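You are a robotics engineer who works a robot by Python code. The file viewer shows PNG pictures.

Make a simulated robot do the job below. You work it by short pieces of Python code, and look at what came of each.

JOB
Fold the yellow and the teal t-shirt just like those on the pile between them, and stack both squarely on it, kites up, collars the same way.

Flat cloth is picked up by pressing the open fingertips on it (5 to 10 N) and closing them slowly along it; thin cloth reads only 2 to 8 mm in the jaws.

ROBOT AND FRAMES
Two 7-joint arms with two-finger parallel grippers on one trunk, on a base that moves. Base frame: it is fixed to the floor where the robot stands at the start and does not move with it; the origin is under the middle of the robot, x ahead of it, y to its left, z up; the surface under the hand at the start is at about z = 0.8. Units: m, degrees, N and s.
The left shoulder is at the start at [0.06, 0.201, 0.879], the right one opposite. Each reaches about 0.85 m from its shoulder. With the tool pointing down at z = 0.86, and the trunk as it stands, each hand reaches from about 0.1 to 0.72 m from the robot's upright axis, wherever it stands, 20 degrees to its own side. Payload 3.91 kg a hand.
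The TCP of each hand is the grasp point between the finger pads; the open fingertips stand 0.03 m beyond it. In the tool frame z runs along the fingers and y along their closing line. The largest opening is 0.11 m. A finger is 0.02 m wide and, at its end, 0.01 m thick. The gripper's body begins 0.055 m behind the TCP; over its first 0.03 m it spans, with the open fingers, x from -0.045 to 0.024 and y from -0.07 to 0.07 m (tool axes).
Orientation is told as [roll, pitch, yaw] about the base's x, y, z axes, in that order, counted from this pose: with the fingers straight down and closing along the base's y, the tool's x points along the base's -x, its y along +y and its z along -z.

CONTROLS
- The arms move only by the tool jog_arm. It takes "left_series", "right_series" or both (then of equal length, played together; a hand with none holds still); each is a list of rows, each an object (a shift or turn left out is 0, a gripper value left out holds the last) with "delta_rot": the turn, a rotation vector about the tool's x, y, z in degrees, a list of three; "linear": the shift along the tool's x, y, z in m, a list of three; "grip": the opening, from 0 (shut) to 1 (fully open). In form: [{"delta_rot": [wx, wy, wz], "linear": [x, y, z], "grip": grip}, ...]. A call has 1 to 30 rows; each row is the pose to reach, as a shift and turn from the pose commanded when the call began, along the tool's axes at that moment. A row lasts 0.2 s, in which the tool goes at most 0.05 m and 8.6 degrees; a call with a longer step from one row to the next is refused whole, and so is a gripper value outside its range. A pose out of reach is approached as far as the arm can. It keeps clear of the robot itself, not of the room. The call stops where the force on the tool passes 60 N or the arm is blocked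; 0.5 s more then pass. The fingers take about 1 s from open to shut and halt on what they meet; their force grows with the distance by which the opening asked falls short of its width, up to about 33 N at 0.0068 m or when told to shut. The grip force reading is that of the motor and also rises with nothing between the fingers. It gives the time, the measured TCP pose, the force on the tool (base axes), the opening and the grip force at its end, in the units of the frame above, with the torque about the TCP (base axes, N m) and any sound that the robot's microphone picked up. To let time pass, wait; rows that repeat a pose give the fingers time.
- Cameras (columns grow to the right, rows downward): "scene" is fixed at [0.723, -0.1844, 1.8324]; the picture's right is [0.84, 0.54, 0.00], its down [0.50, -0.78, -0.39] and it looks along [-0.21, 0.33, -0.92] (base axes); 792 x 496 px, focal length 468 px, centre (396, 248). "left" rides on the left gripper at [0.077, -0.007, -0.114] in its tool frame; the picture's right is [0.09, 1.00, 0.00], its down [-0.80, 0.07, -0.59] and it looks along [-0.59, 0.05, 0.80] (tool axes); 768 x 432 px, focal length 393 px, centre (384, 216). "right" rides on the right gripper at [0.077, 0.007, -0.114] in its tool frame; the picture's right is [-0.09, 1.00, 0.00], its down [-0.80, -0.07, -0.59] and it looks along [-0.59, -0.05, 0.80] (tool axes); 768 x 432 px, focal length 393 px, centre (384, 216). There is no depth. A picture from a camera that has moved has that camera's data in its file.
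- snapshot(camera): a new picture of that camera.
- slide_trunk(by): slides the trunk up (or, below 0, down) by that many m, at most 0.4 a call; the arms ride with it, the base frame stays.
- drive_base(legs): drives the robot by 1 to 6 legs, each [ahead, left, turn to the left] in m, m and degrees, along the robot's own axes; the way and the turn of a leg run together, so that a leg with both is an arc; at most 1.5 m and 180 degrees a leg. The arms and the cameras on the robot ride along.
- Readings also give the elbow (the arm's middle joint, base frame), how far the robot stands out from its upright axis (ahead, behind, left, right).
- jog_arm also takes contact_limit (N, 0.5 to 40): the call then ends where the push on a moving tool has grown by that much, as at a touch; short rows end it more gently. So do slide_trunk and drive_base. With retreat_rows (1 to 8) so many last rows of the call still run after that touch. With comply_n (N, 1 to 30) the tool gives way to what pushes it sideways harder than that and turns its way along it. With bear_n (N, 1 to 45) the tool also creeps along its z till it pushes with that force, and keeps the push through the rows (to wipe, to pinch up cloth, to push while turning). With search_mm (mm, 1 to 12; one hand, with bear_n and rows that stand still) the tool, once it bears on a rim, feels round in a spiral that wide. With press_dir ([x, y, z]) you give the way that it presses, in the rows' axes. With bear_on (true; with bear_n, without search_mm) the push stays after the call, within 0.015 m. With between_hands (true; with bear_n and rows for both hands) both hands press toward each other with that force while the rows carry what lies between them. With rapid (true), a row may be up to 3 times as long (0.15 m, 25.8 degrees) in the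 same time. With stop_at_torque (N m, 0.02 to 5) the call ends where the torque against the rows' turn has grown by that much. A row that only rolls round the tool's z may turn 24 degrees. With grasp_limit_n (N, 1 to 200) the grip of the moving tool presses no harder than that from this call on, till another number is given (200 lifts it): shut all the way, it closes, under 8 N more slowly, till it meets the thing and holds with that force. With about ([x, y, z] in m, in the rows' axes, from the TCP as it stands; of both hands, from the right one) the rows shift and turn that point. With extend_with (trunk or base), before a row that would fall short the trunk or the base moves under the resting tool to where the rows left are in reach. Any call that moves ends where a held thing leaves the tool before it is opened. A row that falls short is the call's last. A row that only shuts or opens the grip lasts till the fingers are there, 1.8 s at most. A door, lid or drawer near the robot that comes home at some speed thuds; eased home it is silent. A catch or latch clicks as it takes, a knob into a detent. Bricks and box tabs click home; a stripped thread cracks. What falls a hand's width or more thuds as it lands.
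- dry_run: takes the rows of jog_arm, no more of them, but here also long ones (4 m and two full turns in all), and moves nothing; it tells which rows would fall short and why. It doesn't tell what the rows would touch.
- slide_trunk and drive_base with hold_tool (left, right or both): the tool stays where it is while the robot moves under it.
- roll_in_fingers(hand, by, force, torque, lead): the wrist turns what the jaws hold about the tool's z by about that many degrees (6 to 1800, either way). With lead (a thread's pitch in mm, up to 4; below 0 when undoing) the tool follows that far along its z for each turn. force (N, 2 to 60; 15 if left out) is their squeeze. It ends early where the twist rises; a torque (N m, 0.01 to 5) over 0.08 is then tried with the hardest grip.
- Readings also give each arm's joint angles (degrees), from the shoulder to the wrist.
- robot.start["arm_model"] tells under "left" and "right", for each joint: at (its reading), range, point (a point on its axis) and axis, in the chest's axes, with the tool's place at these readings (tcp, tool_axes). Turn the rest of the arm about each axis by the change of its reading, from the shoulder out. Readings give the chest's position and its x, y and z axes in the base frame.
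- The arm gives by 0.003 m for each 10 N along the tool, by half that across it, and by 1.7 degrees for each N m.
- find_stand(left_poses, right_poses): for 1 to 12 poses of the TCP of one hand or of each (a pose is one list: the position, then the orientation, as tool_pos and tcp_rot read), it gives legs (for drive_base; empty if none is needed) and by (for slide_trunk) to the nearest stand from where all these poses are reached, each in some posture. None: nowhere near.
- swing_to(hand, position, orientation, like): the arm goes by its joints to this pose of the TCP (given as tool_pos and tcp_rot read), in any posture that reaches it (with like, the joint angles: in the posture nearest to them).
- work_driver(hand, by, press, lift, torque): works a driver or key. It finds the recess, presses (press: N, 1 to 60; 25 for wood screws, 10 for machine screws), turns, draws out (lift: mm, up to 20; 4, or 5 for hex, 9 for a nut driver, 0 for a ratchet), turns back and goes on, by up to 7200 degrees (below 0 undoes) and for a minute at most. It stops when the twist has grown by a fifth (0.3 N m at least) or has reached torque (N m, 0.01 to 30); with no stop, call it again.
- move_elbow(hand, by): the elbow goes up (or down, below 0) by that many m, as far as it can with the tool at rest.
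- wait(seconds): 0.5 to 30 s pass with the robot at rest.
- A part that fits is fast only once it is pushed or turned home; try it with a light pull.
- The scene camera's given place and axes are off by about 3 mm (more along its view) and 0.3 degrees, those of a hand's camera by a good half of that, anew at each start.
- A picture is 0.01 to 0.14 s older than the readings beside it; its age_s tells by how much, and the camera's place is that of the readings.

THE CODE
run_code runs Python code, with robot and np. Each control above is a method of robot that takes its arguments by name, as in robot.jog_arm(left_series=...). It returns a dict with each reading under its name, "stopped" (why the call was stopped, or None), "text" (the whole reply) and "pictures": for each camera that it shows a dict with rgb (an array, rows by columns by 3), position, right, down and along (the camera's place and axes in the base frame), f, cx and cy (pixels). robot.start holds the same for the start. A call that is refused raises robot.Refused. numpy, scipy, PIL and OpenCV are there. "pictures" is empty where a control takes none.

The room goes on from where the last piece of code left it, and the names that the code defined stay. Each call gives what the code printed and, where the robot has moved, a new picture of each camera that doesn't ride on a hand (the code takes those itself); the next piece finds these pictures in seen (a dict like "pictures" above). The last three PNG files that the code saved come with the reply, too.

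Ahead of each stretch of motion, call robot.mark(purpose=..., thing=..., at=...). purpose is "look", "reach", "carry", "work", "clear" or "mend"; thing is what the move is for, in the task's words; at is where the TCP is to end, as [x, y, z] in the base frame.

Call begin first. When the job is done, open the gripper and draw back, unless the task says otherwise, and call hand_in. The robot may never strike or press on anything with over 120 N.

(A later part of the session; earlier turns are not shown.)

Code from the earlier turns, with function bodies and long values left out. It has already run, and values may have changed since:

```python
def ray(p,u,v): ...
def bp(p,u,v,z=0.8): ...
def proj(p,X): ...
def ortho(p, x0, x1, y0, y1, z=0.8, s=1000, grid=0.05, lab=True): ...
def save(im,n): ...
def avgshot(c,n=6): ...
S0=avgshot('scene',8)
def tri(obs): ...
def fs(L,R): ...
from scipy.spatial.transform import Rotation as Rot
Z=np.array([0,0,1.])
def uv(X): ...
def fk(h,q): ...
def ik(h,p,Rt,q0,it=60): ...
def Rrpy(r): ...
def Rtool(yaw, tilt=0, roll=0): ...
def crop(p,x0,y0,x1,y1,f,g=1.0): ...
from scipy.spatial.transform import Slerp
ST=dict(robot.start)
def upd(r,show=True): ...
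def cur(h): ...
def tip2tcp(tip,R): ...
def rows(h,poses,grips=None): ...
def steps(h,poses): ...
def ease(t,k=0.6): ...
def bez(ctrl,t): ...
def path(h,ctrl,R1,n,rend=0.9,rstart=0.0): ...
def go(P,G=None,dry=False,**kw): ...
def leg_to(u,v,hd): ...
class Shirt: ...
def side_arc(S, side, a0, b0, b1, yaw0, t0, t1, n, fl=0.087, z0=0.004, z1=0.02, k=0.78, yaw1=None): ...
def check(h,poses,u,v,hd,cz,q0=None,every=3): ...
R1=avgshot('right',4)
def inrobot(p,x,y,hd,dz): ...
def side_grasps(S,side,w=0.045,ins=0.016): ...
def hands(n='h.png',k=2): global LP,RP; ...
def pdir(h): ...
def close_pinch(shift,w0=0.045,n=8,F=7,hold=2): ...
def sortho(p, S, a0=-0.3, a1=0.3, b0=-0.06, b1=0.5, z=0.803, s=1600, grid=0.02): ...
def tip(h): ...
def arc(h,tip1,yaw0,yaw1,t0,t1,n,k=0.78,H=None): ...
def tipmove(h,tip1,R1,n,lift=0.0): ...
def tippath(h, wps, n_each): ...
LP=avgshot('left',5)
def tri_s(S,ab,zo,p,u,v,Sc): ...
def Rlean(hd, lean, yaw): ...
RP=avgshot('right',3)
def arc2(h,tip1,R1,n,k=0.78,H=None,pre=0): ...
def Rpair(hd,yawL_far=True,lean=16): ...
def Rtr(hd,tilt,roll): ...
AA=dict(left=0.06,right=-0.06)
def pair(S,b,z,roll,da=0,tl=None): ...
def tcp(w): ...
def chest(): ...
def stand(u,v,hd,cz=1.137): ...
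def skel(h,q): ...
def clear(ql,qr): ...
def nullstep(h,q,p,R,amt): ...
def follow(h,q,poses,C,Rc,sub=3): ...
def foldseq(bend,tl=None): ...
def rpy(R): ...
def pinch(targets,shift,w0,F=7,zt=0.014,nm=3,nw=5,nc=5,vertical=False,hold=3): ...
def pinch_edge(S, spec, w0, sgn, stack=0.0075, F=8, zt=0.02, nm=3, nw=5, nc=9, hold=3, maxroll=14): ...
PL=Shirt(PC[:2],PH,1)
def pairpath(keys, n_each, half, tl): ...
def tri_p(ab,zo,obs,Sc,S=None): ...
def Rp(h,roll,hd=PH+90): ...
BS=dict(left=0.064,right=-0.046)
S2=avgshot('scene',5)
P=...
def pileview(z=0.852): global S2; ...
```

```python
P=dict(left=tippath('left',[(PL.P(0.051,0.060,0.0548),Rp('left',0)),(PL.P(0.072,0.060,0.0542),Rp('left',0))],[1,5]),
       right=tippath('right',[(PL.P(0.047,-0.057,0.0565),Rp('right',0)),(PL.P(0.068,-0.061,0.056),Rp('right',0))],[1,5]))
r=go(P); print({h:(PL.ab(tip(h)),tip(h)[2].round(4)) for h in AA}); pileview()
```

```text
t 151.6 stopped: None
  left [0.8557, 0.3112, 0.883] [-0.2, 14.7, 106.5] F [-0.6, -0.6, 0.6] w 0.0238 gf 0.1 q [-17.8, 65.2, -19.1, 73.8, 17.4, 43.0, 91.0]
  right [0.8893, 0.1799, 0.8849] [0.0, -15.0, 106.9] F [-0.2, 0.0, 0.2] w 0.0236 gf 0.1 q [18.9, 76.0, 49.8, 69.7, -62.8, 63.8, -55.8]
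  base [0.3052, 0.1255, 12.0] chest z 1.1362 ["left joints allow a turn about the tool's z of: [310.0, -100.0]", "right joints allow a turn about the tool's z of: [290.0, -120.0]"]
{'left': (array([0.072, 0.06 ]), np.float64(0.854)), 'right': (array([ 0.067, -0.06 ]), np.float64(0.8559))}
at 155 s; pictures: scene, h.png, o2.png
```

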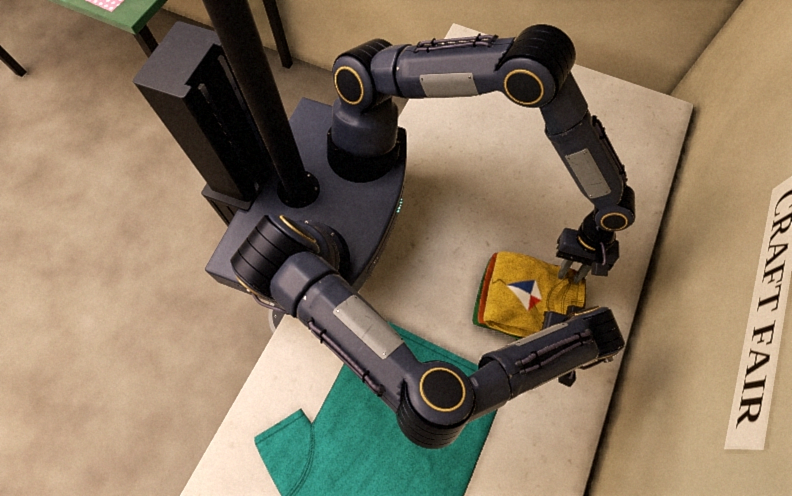

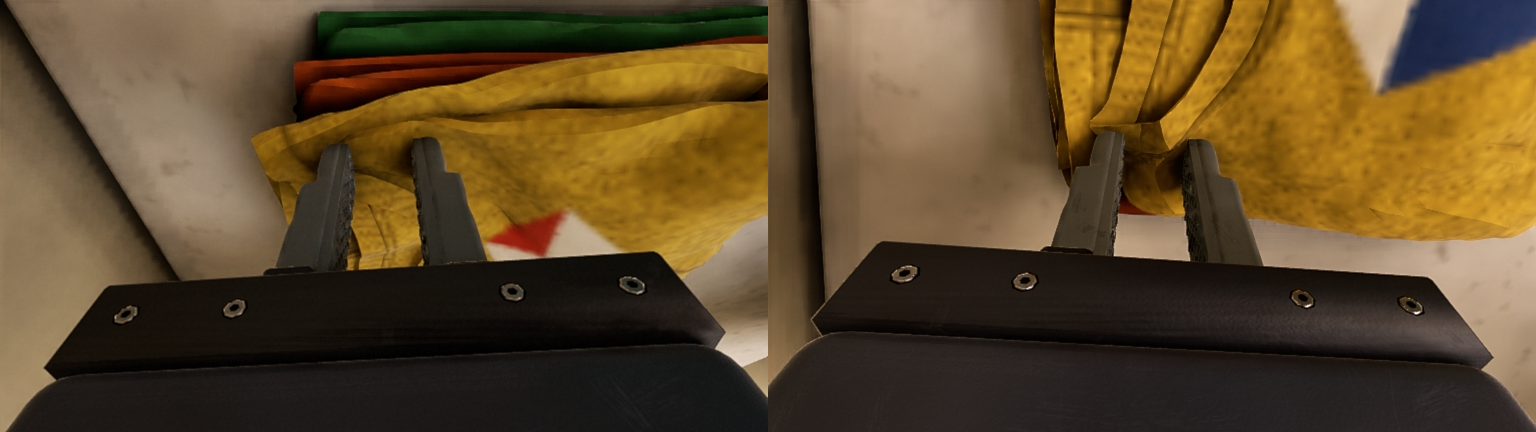

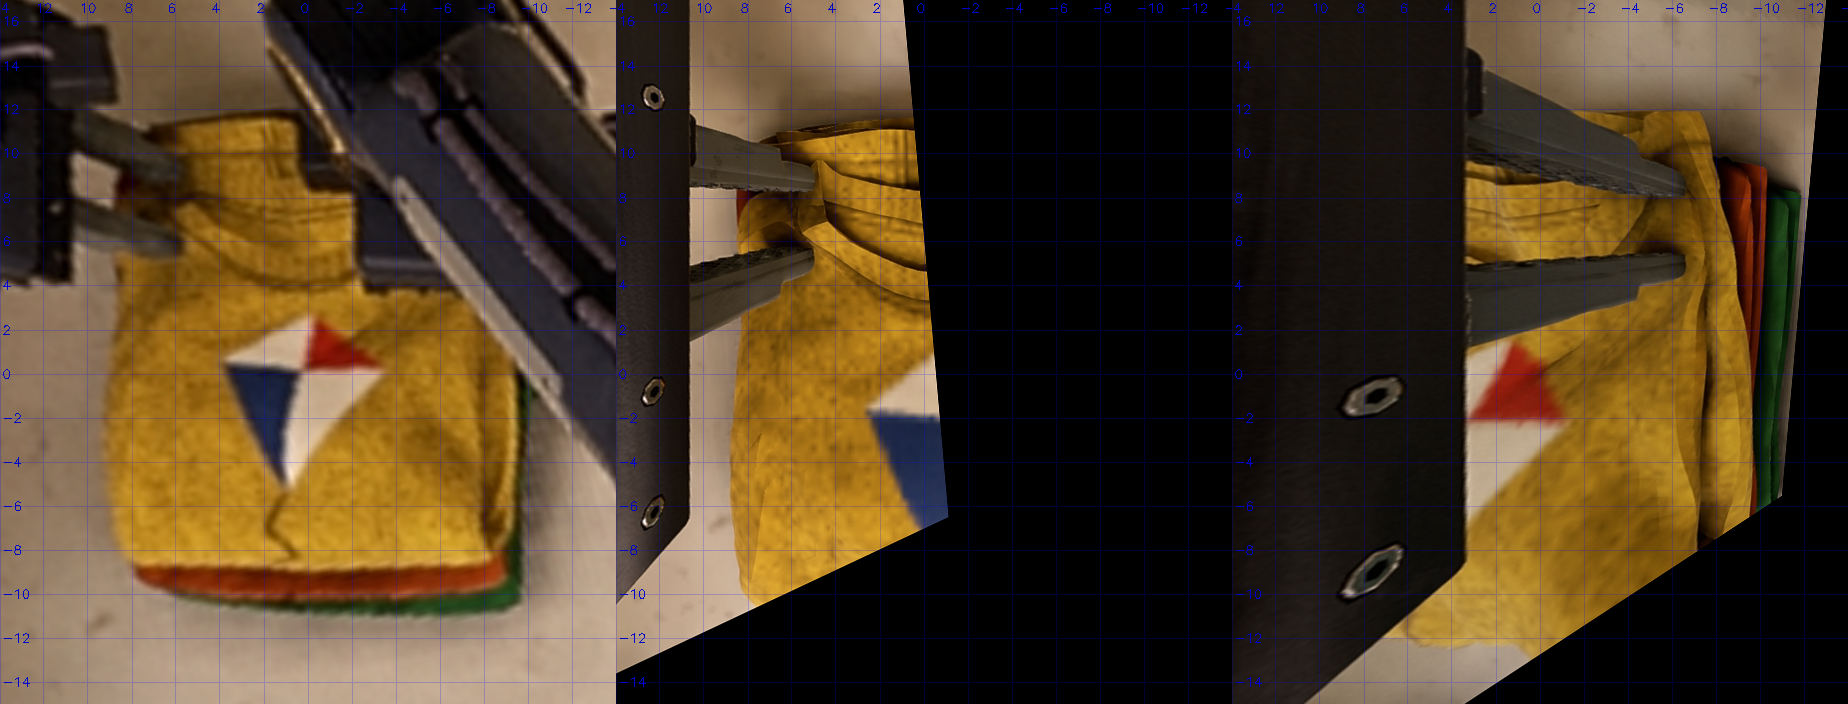

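```python
TE=Shirt((0.690,0.030),6.6,-1)
save(np.hstack([sortho(S0,TE,-0.3,0.3,-0.04,0.48,s=1700,z=0.802),sortho(R1,TE,-0.3,0.3,-0.04,0.48,s=1700,z=0.802)]),'o.png')
bis=np.array([0.963,0.271])
def side_plan(S,side,tipab,hemab,w_s=0.036,w_h=0.042):
    sh='left' if S.sg>0 else 'right'; hh='right' if S.sg>0 else 'left'
    d=np.array([side*bis[0],bis[1]]); cs=np.array(tipab)+d*(0.002-w_s/2); ch=np.array(hemab)+[side*(0.004-w_h/2),0.014]
    dw=d[0]*S.a+d[1]*S.b; hs_=np.degrees(np.arctan2(dw[1],dw[0]))
    off=(hs_-S.hd+90)%180-90
    return {sh:dict(c=cs,R=Rlean(hs_,-3.0,S.hd+90+off),shift=-dw*0.44*w_s,w=w_s,off=off),
            hh:dict(c=ch,R=Rlean(S.hd,-3.2*side,S.hd+90),shift=-side*S.a*0.44*w_h,w=w_h,off=0)}
NP=side_plan(TE,-1,(-0.256,0.338),(-0.165,0)); FP=side_plan(TE,1,(0.256,0.338),(0.165,0))
def sim_side(h,q,pl_,side,Cs,lean):
    c=pl_[h]['c']; R0_=pl_[h]['R']; R1_=Rlean(TE.hd,side*lean,TE.hd+90-pl_[h]['off']); sl=Slerp([0,1],Rot.from_matrix([R0_,R1_])); a1=2*side*0.09-c[0]; r_=abs(a1-c[0])/2
    ps=[tcp((TE.P(c[0],c[1],0.1),R0_))]+[tcp((TE.P(c[0]+(a1-c[0])*(1-np.cos(np.pi*e))/2,c[1],0.005+0.75*r_*np.sin(np.pi*e)+0.015*e),sl(e).as_matrix())) for e in np.linspace(0,1,7)]+[tcp((TE.P(a1-side*0.04,c[1],0.08),Rtool(TE.hd+90)))]
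    return follow(h,q,ps,*Cs)
CA=stand(-0.195,-0.18,7.0); CB=stand(-0.085,-0.18,7.0)
for h in ('left','right'):
    q=np.array(ST[h+'_joint angles'],float); C,Rc=chest(); P_,Rm,_,_=fk(h,q)
    qs,es=sim_side(h,q,NP,-1,CA,15); print(h,'near',max(es)); [print('  ',x.round(0)) for x in qs[::2]]
    qs,es=sim_side(h,qs[-1],FP,1,CB,20); print(h,'far',max(es)); [print('  ',x.round(0)) for x in qs[::2]]
```

```text
left near 0.00023233954886209523
   [-36.  42. -35. 122.   6.  21.  92.]
   [-26.  54. -28. 116.   9.  16.  89.]
   [-25.  55. -29. 101.   8.  36.  90.]
   [-20.  64. -28.  82.   8.  51.  89.]
   [-22.  59. -30.  83.   7.  44.  90.]
left far 0.00023802725796638445
   [-21.  62. -30.  71.   7.  56.  90.]
   [-19.  67. -28.  77.   9.  41.  89.]
   [-25.  56. -29.  98.   9.  23.  89.]
   [-26.  54. -28. 115.   9.   1.  89.]
   [-31.  48. -33. 113.   9.  27.  89.]
right near 3.285251655404321e-05
   [ 32.  41.  47. 140. -83.  49. -21.]
   [ 29.  49.  39. 133. -85.  49. -18.]
   [ 25.  51.  45. 102. -59.  68. -39.]
   [ 15.  72.  39.  60. -57.  81. -49.]
   [ 14.  73.  40.  56. -62.  73. -60.]
right far 5.037949844352403e-05
   [  9.  77.  39.  37. -58.  82. -54.]
   [ 13.  75.  38.  53. -62.  71. -51.]
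   [ 22.  50.  40.  99. -69.  57. -36.]
   [  22.   45.   32.  133. -106.   43.   -2.]
   [ 22.  42.  33. 132. -76.  43. -14.]
at 155 s; pictures: o.png
```

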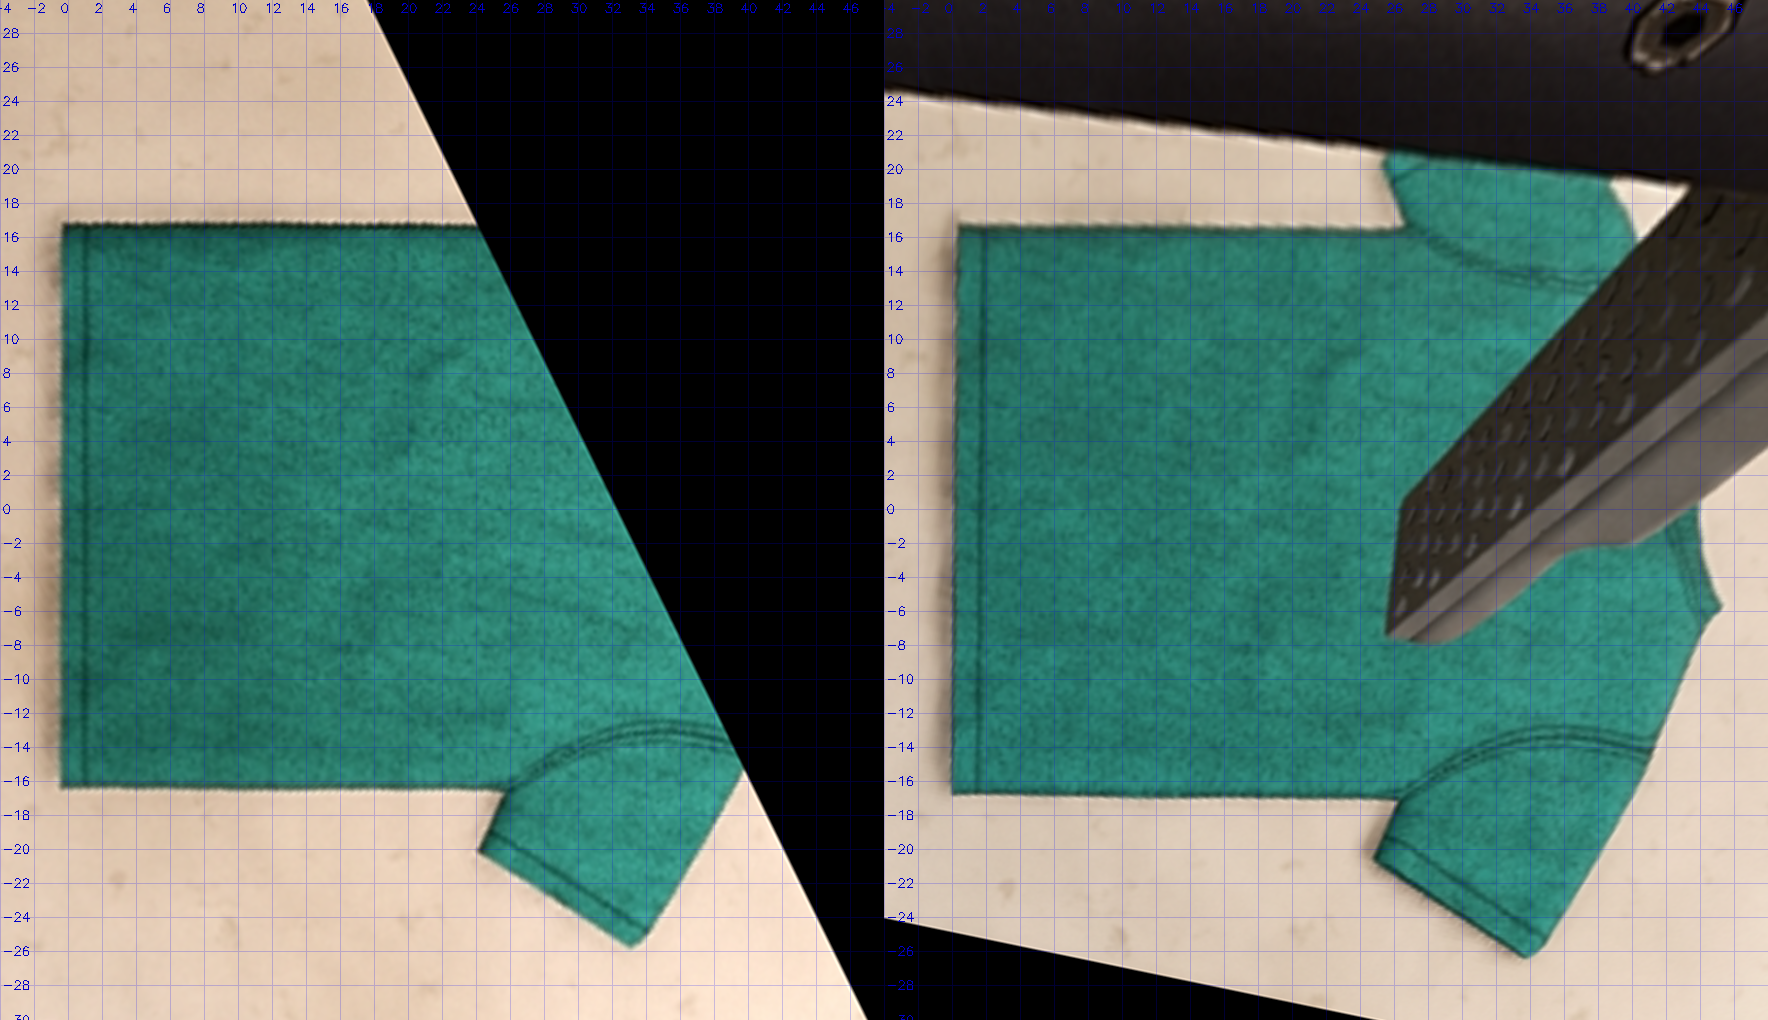

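```python
NP=side_plan(TE,-1,(-0.261,0.335),(-0.166,0.0))
C,Rc=chest()
def carried(tipw,R,Cs):  # pose to take now so that it rides to (tipw,R) at stand Cs
    M=Rc@Cs[1].T; return C+M@(tipw-Cs[0]),M@R
P={}
for h in AA:
    t1,R1_=carried(TE.P(*NP[h]['c'],0.13),NP[h]['R'],CA); t0=tip(h)
    P[h]=tippath(h,[(t0+0.035*Z,cur(h)[1]),(t0+0.2*(t1-t0)*[1,1,0]+0.085*Z,Slerp([0,1],Rot.from_matrix([cur(h)[1],R1_]))(0.25).as_matrix()),(t1,R1_)],[2,3,9])
G={h:[None]*3+[NP[h]['w']]*11 for h in AA}
r=go(P,G,dry=True)
if 'every row' in r['text']:
    robot.mark(purpose='clear',thing='yellow t-shirt on the pile',at=P['left'][-1][0].tolist())
    r=go(P,G)
    robot.mark(purpose='reach',thing='teal t-shirt, near cuff and hem corner',at=TE.P(*NP['right']['c'],0.035).tolist())
    upd(robot.drive_base(legs=[leg_to(-0.195,-0.18,7.0)]))
    hands(k=3); S4=avgshot('scene',6); save(crop(S4,465,235,600,360,7,.8),'o.png')
    save(np.hstack([sortho(RP,TE,-0.3,-0.1,0.22,0.42,s=3500,z=0.802,grid=0.01),sortho(LP,TE,-0.25,-0.05,-0.06,0.14,s=3500,z=0.802,grid=0.01)]),'o2.png')
```

```text
{'left': [0.027, 1.305], 'right': [0.033, 1.522]}
every row is in reach
t 161.5 stopped: None
  left [0.6474, 0.3599, 0.9587] [-3.1, 0.2, 101.6] F [0.0, -0.2, 0.1] w 0.0417 gf 0.1 q [-39.1, 37.0, -36.5, 122.0, 2.1, 26.6, 95.7]
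  right [0.6166, 0.0293, 0.9586] [-2.9, -0.2, 117.3] F [0.2, 0.4, 0.0] w 0.0355 gf 0.1 q [36.6, 36.3, 56.1, 140.9, -73.8, 51.4, -25.7]
  base [0.3052, 0.1255, 12.0] chest z 1.1369 ["left joints allow a turn about the tool's z of: [330.0, -130.0]", "right joints allow a turn about the tool's z of: [330.0, -150.0]"]
t 164.1 stopped: None
  left [0.5397, -0.0018, 0.959] [-3.0, 0.1, 96.3] F [0.0, -0.2, 0.2] w 0.0417 gf 0.1 q [-39.2, 37.0, -36.6, 121.9, 2.1, 26.8, 95.8]
  right [0.478, -0.3289, 0.9585] [-3.1, -0.2, 112.1] F [0.3, 0.1, -0.3] w 0.0355 gf 0.0 q [36.8, 36.1, 56.1, 141.2, -74.1, 51.2, -25.5]
  base [0.1771, -0.2023, 6.8] chest z 1.1369 []
Traceback (most recent call last):
  File "code57", line 18, in <module>
    save(np.hstack([sortho(RP,TE,-0.3,-0.1,0.22,0.42,s=3500,z=0.802,grid=0.01),sortho(LP,TE,-0.25,-0.05,-0.06,0.14,s=3500,z=0.802,grid=0.01)]),'o2.png')
         ~~~~~~~~~^^^^^^^^^^^^^^^^^^^^^^^^^^^^^^^^^^^^^^^^^^^^^^^^^^^^^^^^^^^^^^^^^^^^^^^^^^^^^^^^^^^^^^^^^^^^^^^^^^^^^^^^^^^^^^^^^^^^^^^^^^^^
ValueError: all the input array dimensions except for the concatenation axis must match exactly, but along dimension 0, the array at index 0 has size 699 and the array at index 1 has size 700
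at 164 s; pictures: scene, h.png, o.png
```

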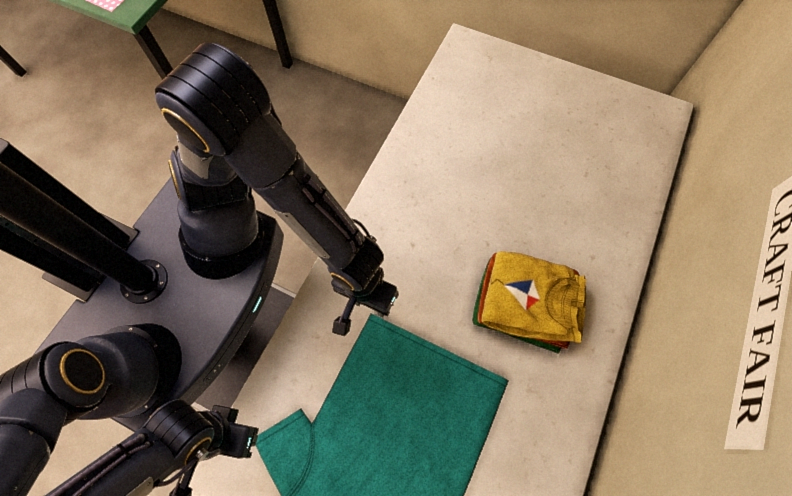

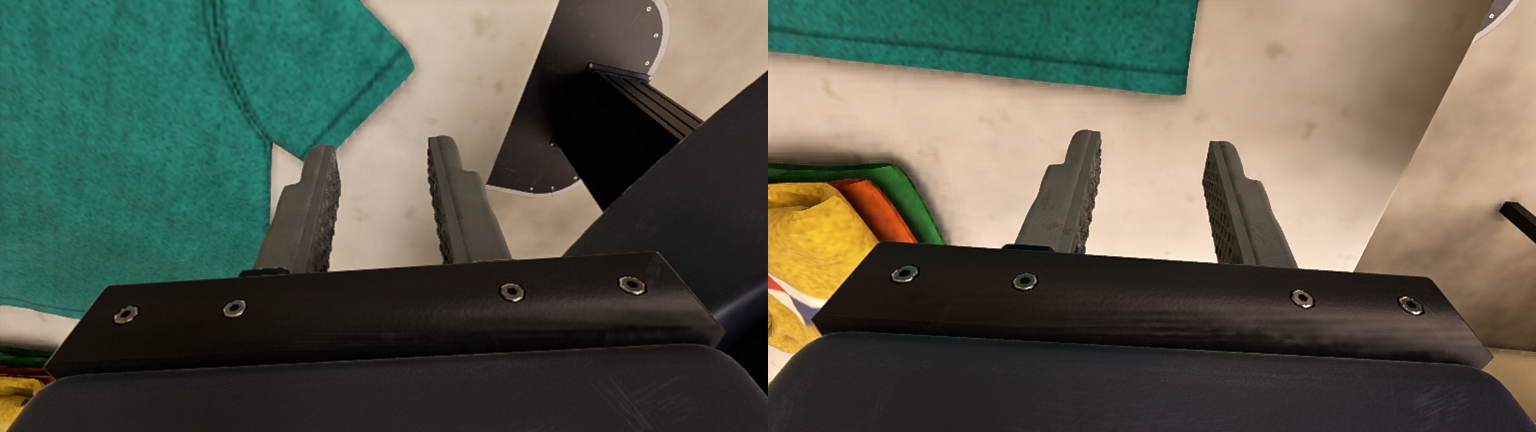

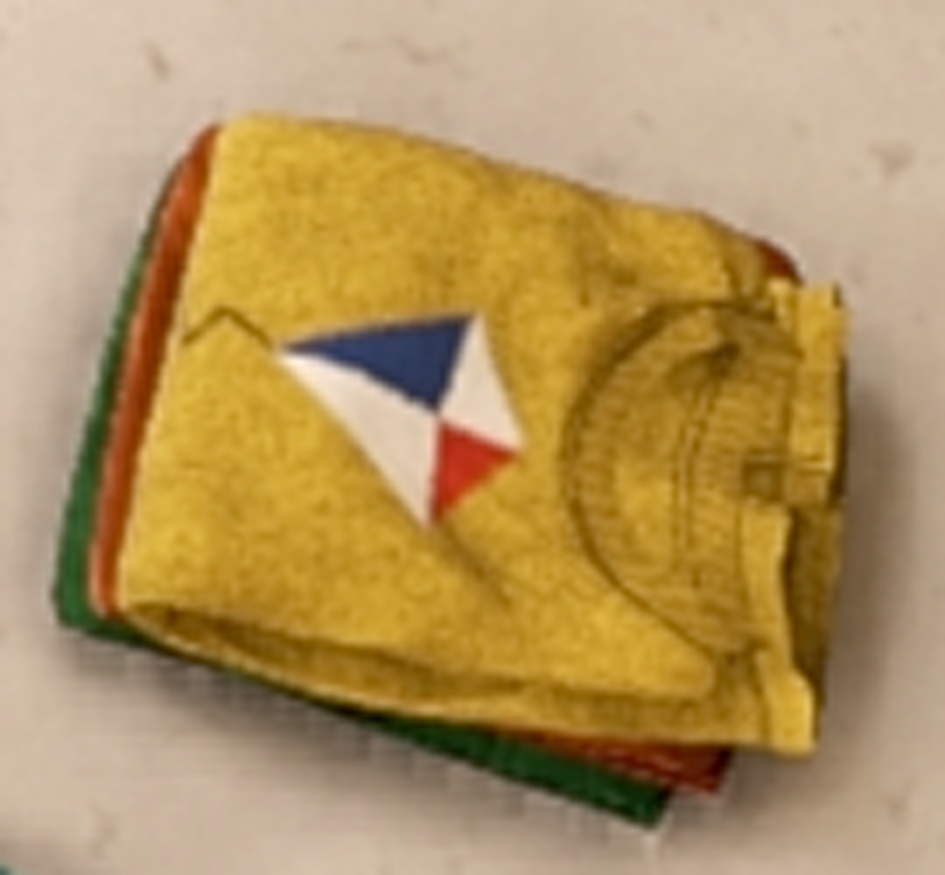

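```python
def hs_(L):
    H=min(x.shape[0] for x in L); return np.hstack([x[:H] for x in L])
save(hs_([sortho(S0,PL,-0.14,0.15,-0.13,0.13,s=3000,z=0.835,grid=0.01),sortho(S4,PL,-0.14,0.15,-0.13,0.13,s=3000,z=0.86,grid=0.01)]),'o.png')
save(hs_([sortho(RP,TE,-0.3,-0.1,0.22,0.42,s=3500,z=0.802,grid=0.01),sortho(LP,TE,-0.25,-0.05,-0.06,0.14,s=3500,z=0.802,grid=0.01)]),'o2.png')
print(TE.ab(bp(RP,413.5,68,0.802)),TE.ab(bp(RP,410,52,0.802)),TE.ab(bp(LP,418,95,0.802)))
```

```text
[-0.264  0.333] [-0.259  0.343] [-0.171 -0.   ]
at 164 s; pictures: o.png, o2.png
```

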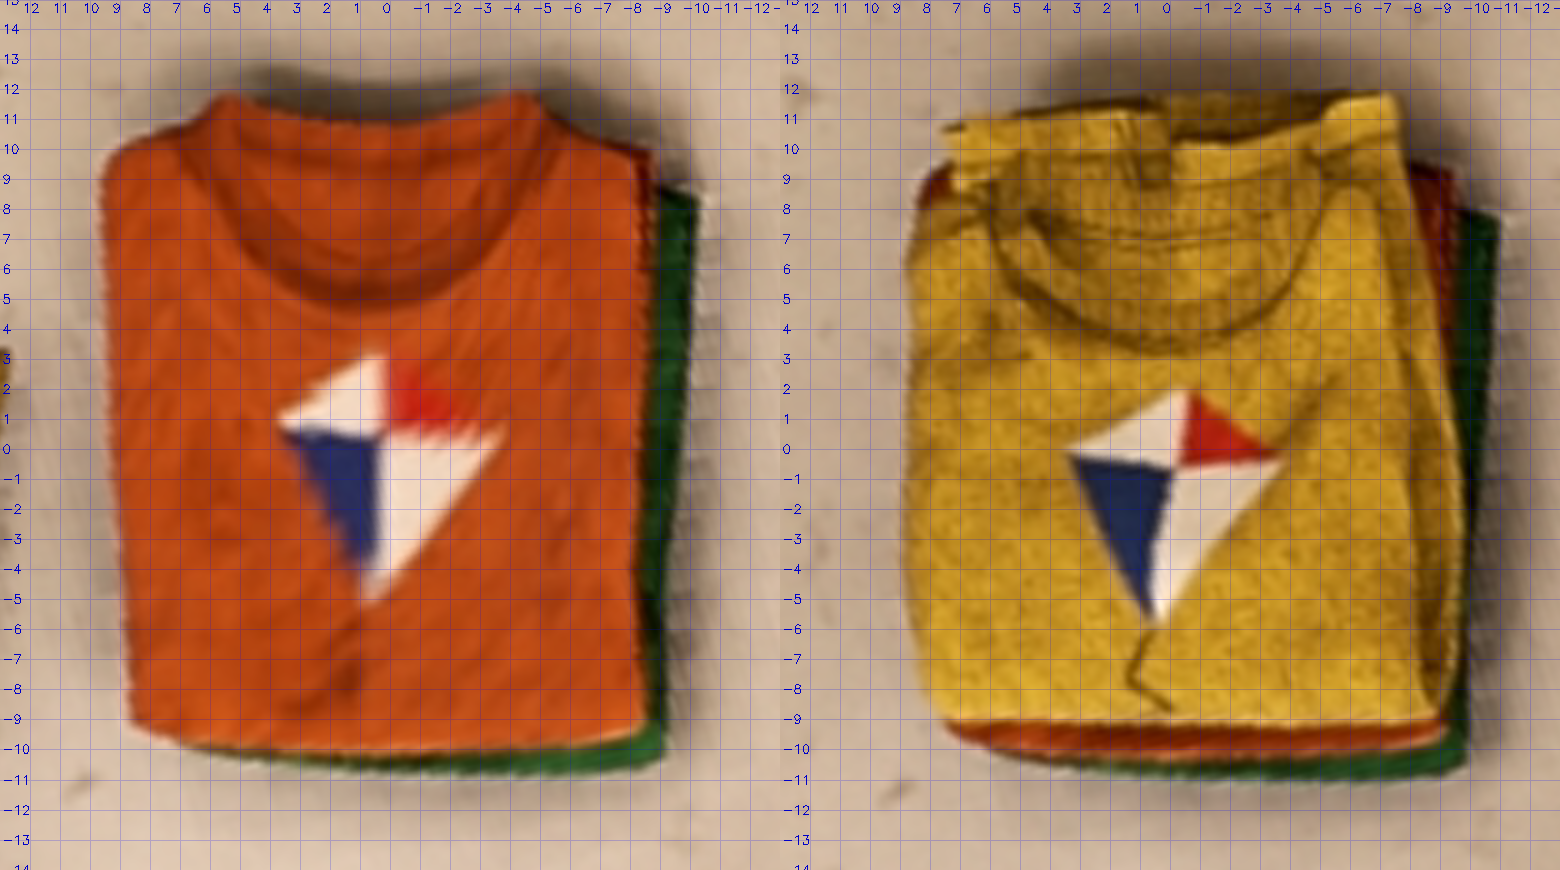

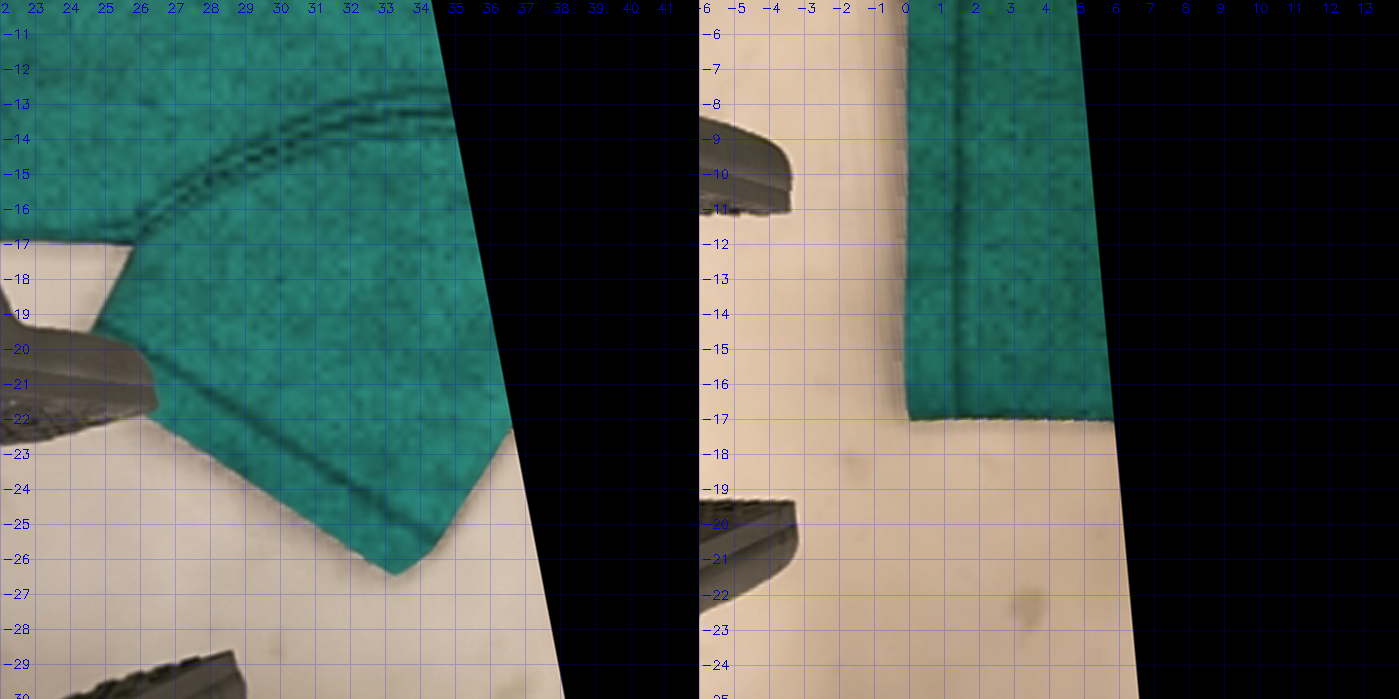

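```python
def do_side_pinch(S,pl_):
    P={h:tipmove(h,S.P(*pl_[h]['c'],0.016),pl_[h]['R'],6) for h in AA}
    r=go(P,{h:[pl_[h]['w']]*6 for h in AA})
    r=pinch({h:S.P(*pl_[h]['c']) for h in AA},{h:pl_[h]['shift'] for h in AA},{h:pl_[h]['w'] for h in AA},zt=0.011,nm=1,nw=4,nc=6,hold=3)
    print({h:(S.ab(tip(h)),tip(h)[2].round(4)) for h in AA})
NP=side_plan(TE,-1,(-0.263,0.336),(-0.170,0.0))
do_side_pinch(TE,NP); hands(k=2); S2=avgshot('scene',3); save(sortho(S2,TE),'o.png')
```

```text
t 165.8 stopped: None
  left [0.538, -0.0017, 0.8456] [-3.0, 0.2, 96.3] F [-0.1, -0.2, 0.3] w 0.0417 gf 0.0 q [-24.5, 55.2, -25.8, 120.2, 6.8, 7.4, 91.3]
  right [0.4809, -0.3284, 0.846] [-3.1, -0.1, 112.1] F [0.2, 0.2, -0.4] w 0.0355 gf 0.2 q [32.8, 59.6, 35.3, 137.9, -109.7, 51.4, -5.8]
  base [0.177, -0.2023, 6.8] chest z 1.1371 ["left joints allow a turn about the tool's z of: [340.0, -140.0]", "right joints allow a turn about the tool's z of: [70.0, -230.0]"]
t 168.8 stopped: None
  left [0.557, 0.0002, 0.8322] [-3.4, -0.1, 96.6] F [-1.4, -1.1, 6.6] w 0.0036 gf 33.3 q [-23.0, 58.3, -25.4, 115.7, 7.3, 8.4, 91.0]
  right [0.4958, -0.3224, 0.8318] [-2.9, 0.0, 112.3] F [-1.1, -1.3, 9.4] w 0.0027 gf 33.0 q [31.4, 62.1, 33.8, 133.8, -109.4, 50.9, -7.8]
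  base [0.177, -0.2023, 6.8] chest z 1.1372 ["left joints allow a turn about the tool's z of: [340.0, -140.0]", "right joints allow a turn about the tool's z of: [210.0, -240.0]"]
{'left': (array([-0.134,  0.014]), np.float64(0.8023)), 'right': (array([-0.232,  0.327]), np.float64(0.8018))}
at 169 s; pictures: scene, h.png, o.png
```

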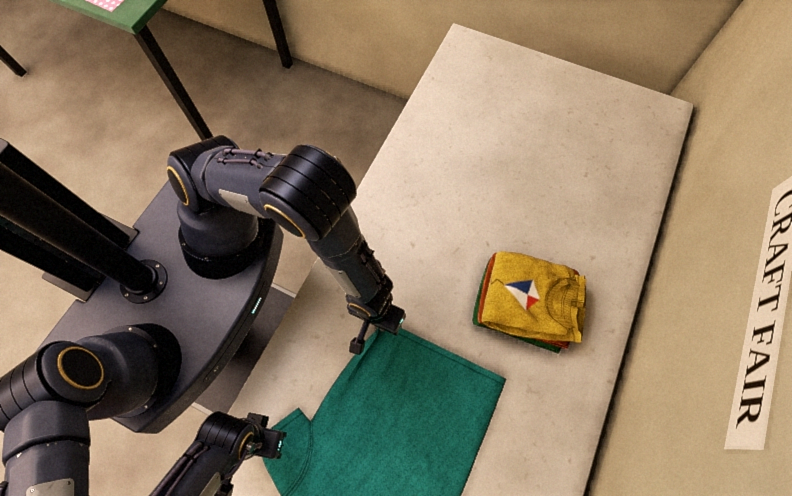

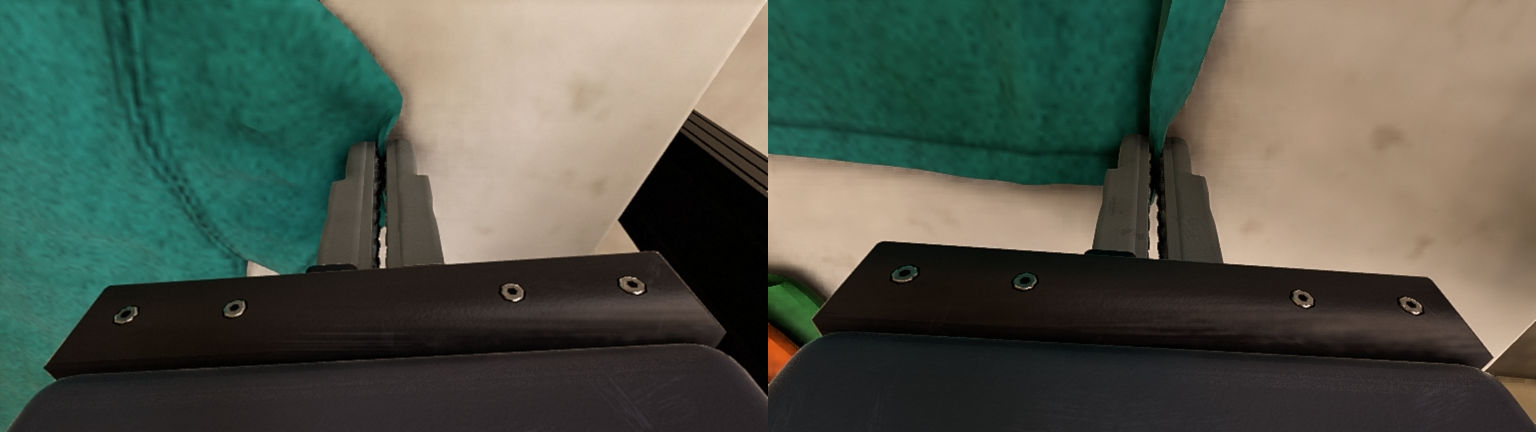

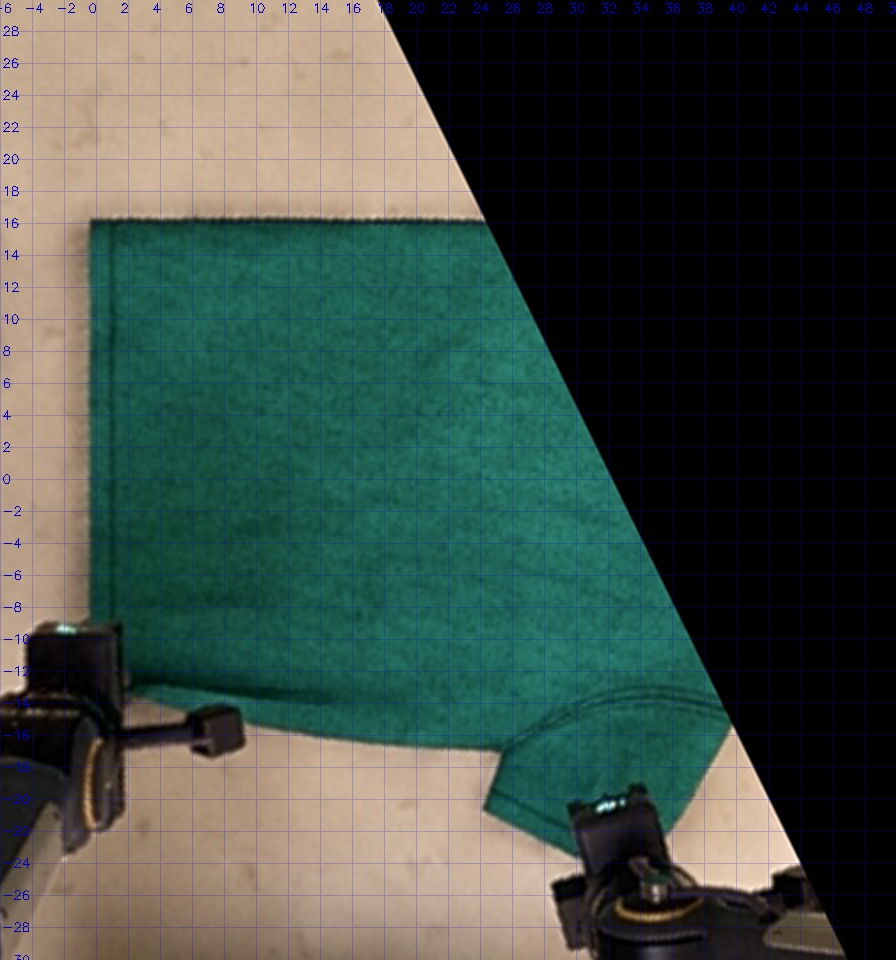

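```python
n=17
P=dict(right=arc2('right',TE.P(0.032,0.326,0.018),Rlean(TE.hd,-16,TE.hd+90-15),n,k=0.72),
       left=arc2('left',TE.P(-0.052,0.013,0.015),Rlean(TE.hd,-26,TE.hd+90),n,k=0.78))
r=go(P,dry=True)
if 'every row' in r['text']:
    robot.mark(purpose='work',thing='teal t-shirt, fold near side in',at=P['right'][-1][0].tolist())
    r=go(P); hands(k=2); S2=avgshot('scene',3); save(sortho(S2,TE),'o.png')
    save(hs_([sortho(p_,TE,-0.14,0.12,b0,b1,s=2500,z=0.806,grid=0.01) for p_,b0,b1 in ((LP,-0.04,0.14),(RP,0.0,0.42))]),'o2.png')
```

```text
{'right': [0.029, 2.718], 'left': [0.01, 2.221]}
every row is in reach
t 172.8 stopped: None
  left [0.6528, 0.0128, 0.8399] [26.2, 0.2, 96.7] F [-0.3, -0.5, 0.6] w 0.0036 gf 33.2 q [-13.9, 73.4, -25.3, 67.8, 6.9, 68.8, 90.6]
  right [0.7672, -0.2887, 0.8453] [15.3, 4.1, 82.4] F [-0.1, 0.2, 0.0] w 0.0027 gf 32.8 q [14.9, 79.9, 38.6, 54.1, -58.3, 81.2, -46.6]
  base [0.177, -0.2023, 6.8] chest z 1.1373 ["left joints allow a turn about the tool's z of: [300.0, -100.0]", "right joints allow a turn about the tool's z of: [230.0, -130.0]"]
at 173 s; pictures: scene, h.png, o.png, o2.png
```

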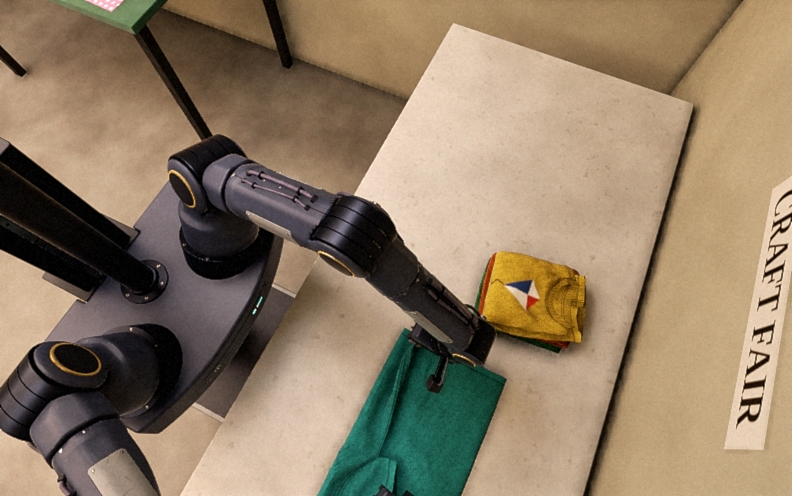

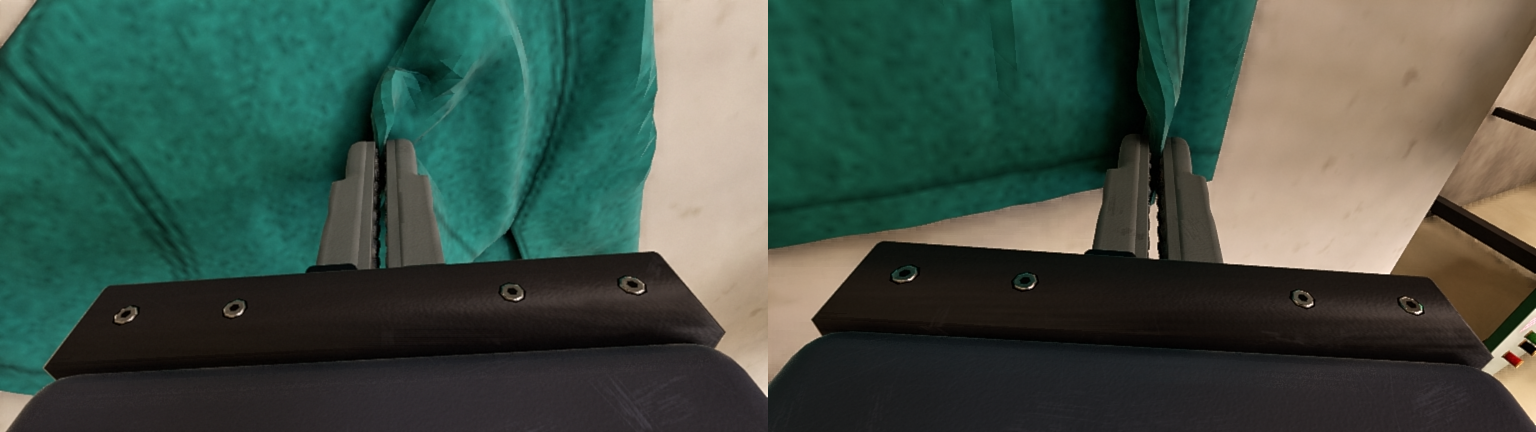

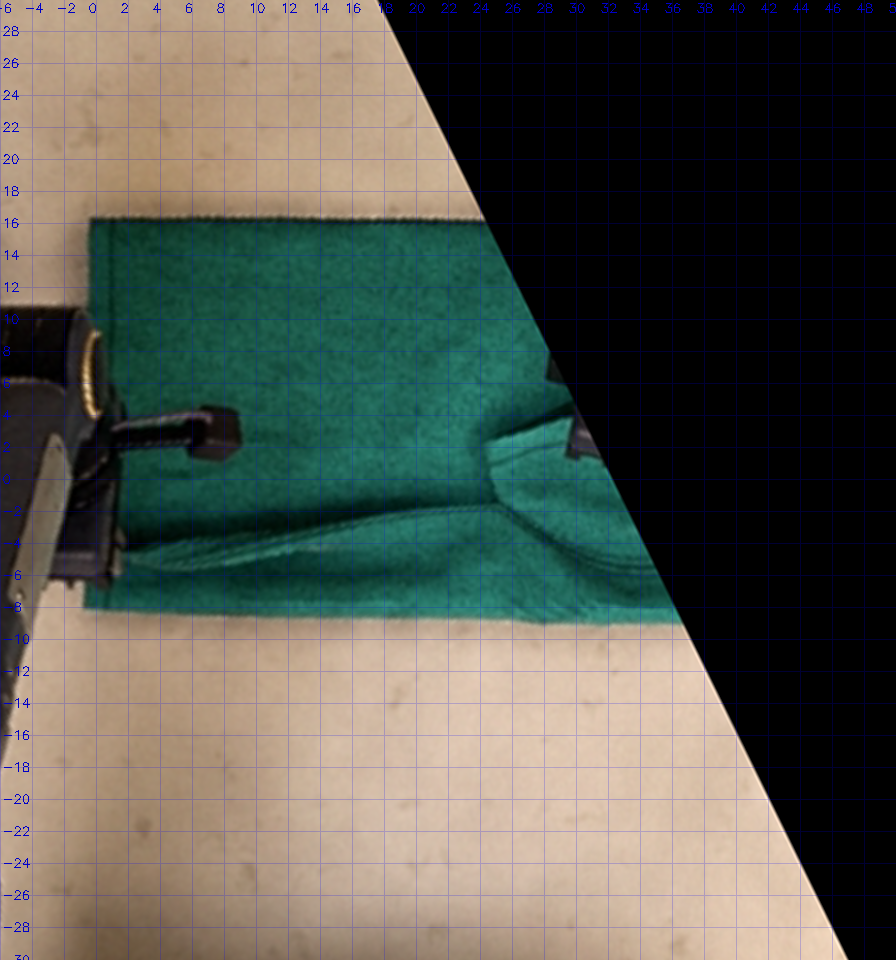

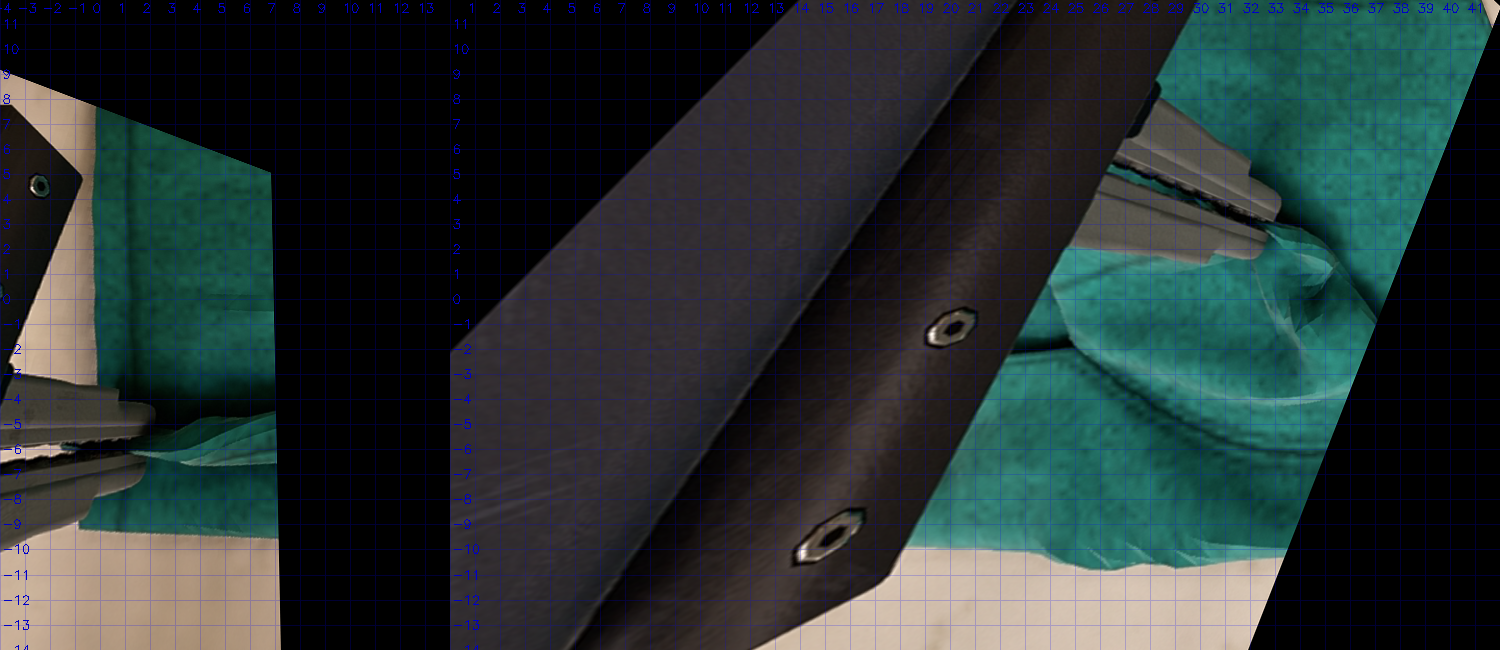

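```python
FP=side_plan(TE,1,(0.250,0.337),(0.160,0.0))
yw=TE.hd+90
P=dict(right=tippath('right',[(TE.P(0.034,0.326,0.016),Rlean(TE.hd,-6,yw-15)),(TE.P(0.047,0.328,0.011),Rlean(TE.hd,2,yw-15)),(TE.P(0.080,0.332,0.012),Rlean(TE.hd,2,yw-15)),(TE.P(FP['right']['c'][0]-0.11,FP['right']['c'][1],0.09),FP['right']['R'])],[2,3,4,5]),
       left=tippath('left',[(TE.P(-0.05,0.013,0.015),Rlean(TE.hd,-14,yw)),(TE.P(-0.036,0.013,0.013),Rlean(TE.hd,0,yw)),(TE.P(-0.006,0.013,0.018),Rlean(TE.hd,0,yw)),(TE.P(FP['left']['c'][0]-0.11,FP['left']['c'][1],0.09),FP['left']['R'])],[2,3,4,5]))
G={h:[0.02]*10+[FP[h]['w']]*4 for h in P}
r=go(P,G,dry=True)
if 'every row' in r['text']:
    robot.mark(purpose='clear',thing='teal t-shirt, near side',at=P['right'][-1][0].tolist())
    r=go(P,G); hands('h0.png',k=2); RPa=RP
    robot.mark(purpose='reach',thing='teal t-shirt, far cuff and hem corner',at=TE.P(*FP['right']['c'],0.035).tolist())
    upd(robot.drive_base(legs=[leg_to(-0.085,-0.18,6.8)]))
    hands(k=3); S2=avgshot('scene',3)
    save(hs_([sortho(S2,TE,-0.14,0.3,-0.04,0.42,s=1500),sortho(RP,TE,0.08,0.3,0.20,0.42,s=3000,z=0.802,grid=0.01),sortho(LP,TE,0.0,0.22,-0.05,0.1,s=3000,z=0.802,grid=0.01)]),'o2.png')
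```

```text
{'right': [0.025, 4.915], 'left': [0.023, 6.101]}
every row is in reach
t 176.2 stopped: None
  left [0.7261, 0.0208, 0.9196] [3.2, 0.1, 96.6] F [0.1, -0.2, -0.1] w 0.0417 gf 0.0 q [-20.0, 61.4, -28.5, 73.1, 6.3, 53.8, 90.8]
  right [0.8544, -0.287, 0.9197] [3.3, -0.2, 80.7] F [0.2, 0.3, -0.4] w 0.0359 gf 0.1 q [10.0, 77.8, 42.4, 39.4, -61.1, 81.8, -52.9]
  base [0.177, -0.2023, 6.8] chest z 1.1362 ["left joints allow a turn about the tool's z of: [300.0, -110.0]", "right joints allow a turn about the tool's z of: [230.0, -120.0]"]
t 177.9 stopped: None
  left [0.8404, 0.0324, 0.9195] [3.3, 0.1, 96.5] F [0.0, 0.0, 0.0] w 0.0417 gf 0.1 q [-20.0, 61.4, -28.5, 73.0, 6.3, 53.9, 90.8]
  right [0.9681, -0.2752, 0.9192] [3.2, -0.1, 80.6] F [0.3, 0.1, -0.1] w 0.0359 gf 0.0 q [9.9, 77.8, 42.4, 39.4, -61.1, 81.7, -52.8]
  base [0.2864, -0.1921, 6.7] chest z 1.1363 []
at 178 s; pictures: scene, h0.png, h.png, o2.png
```

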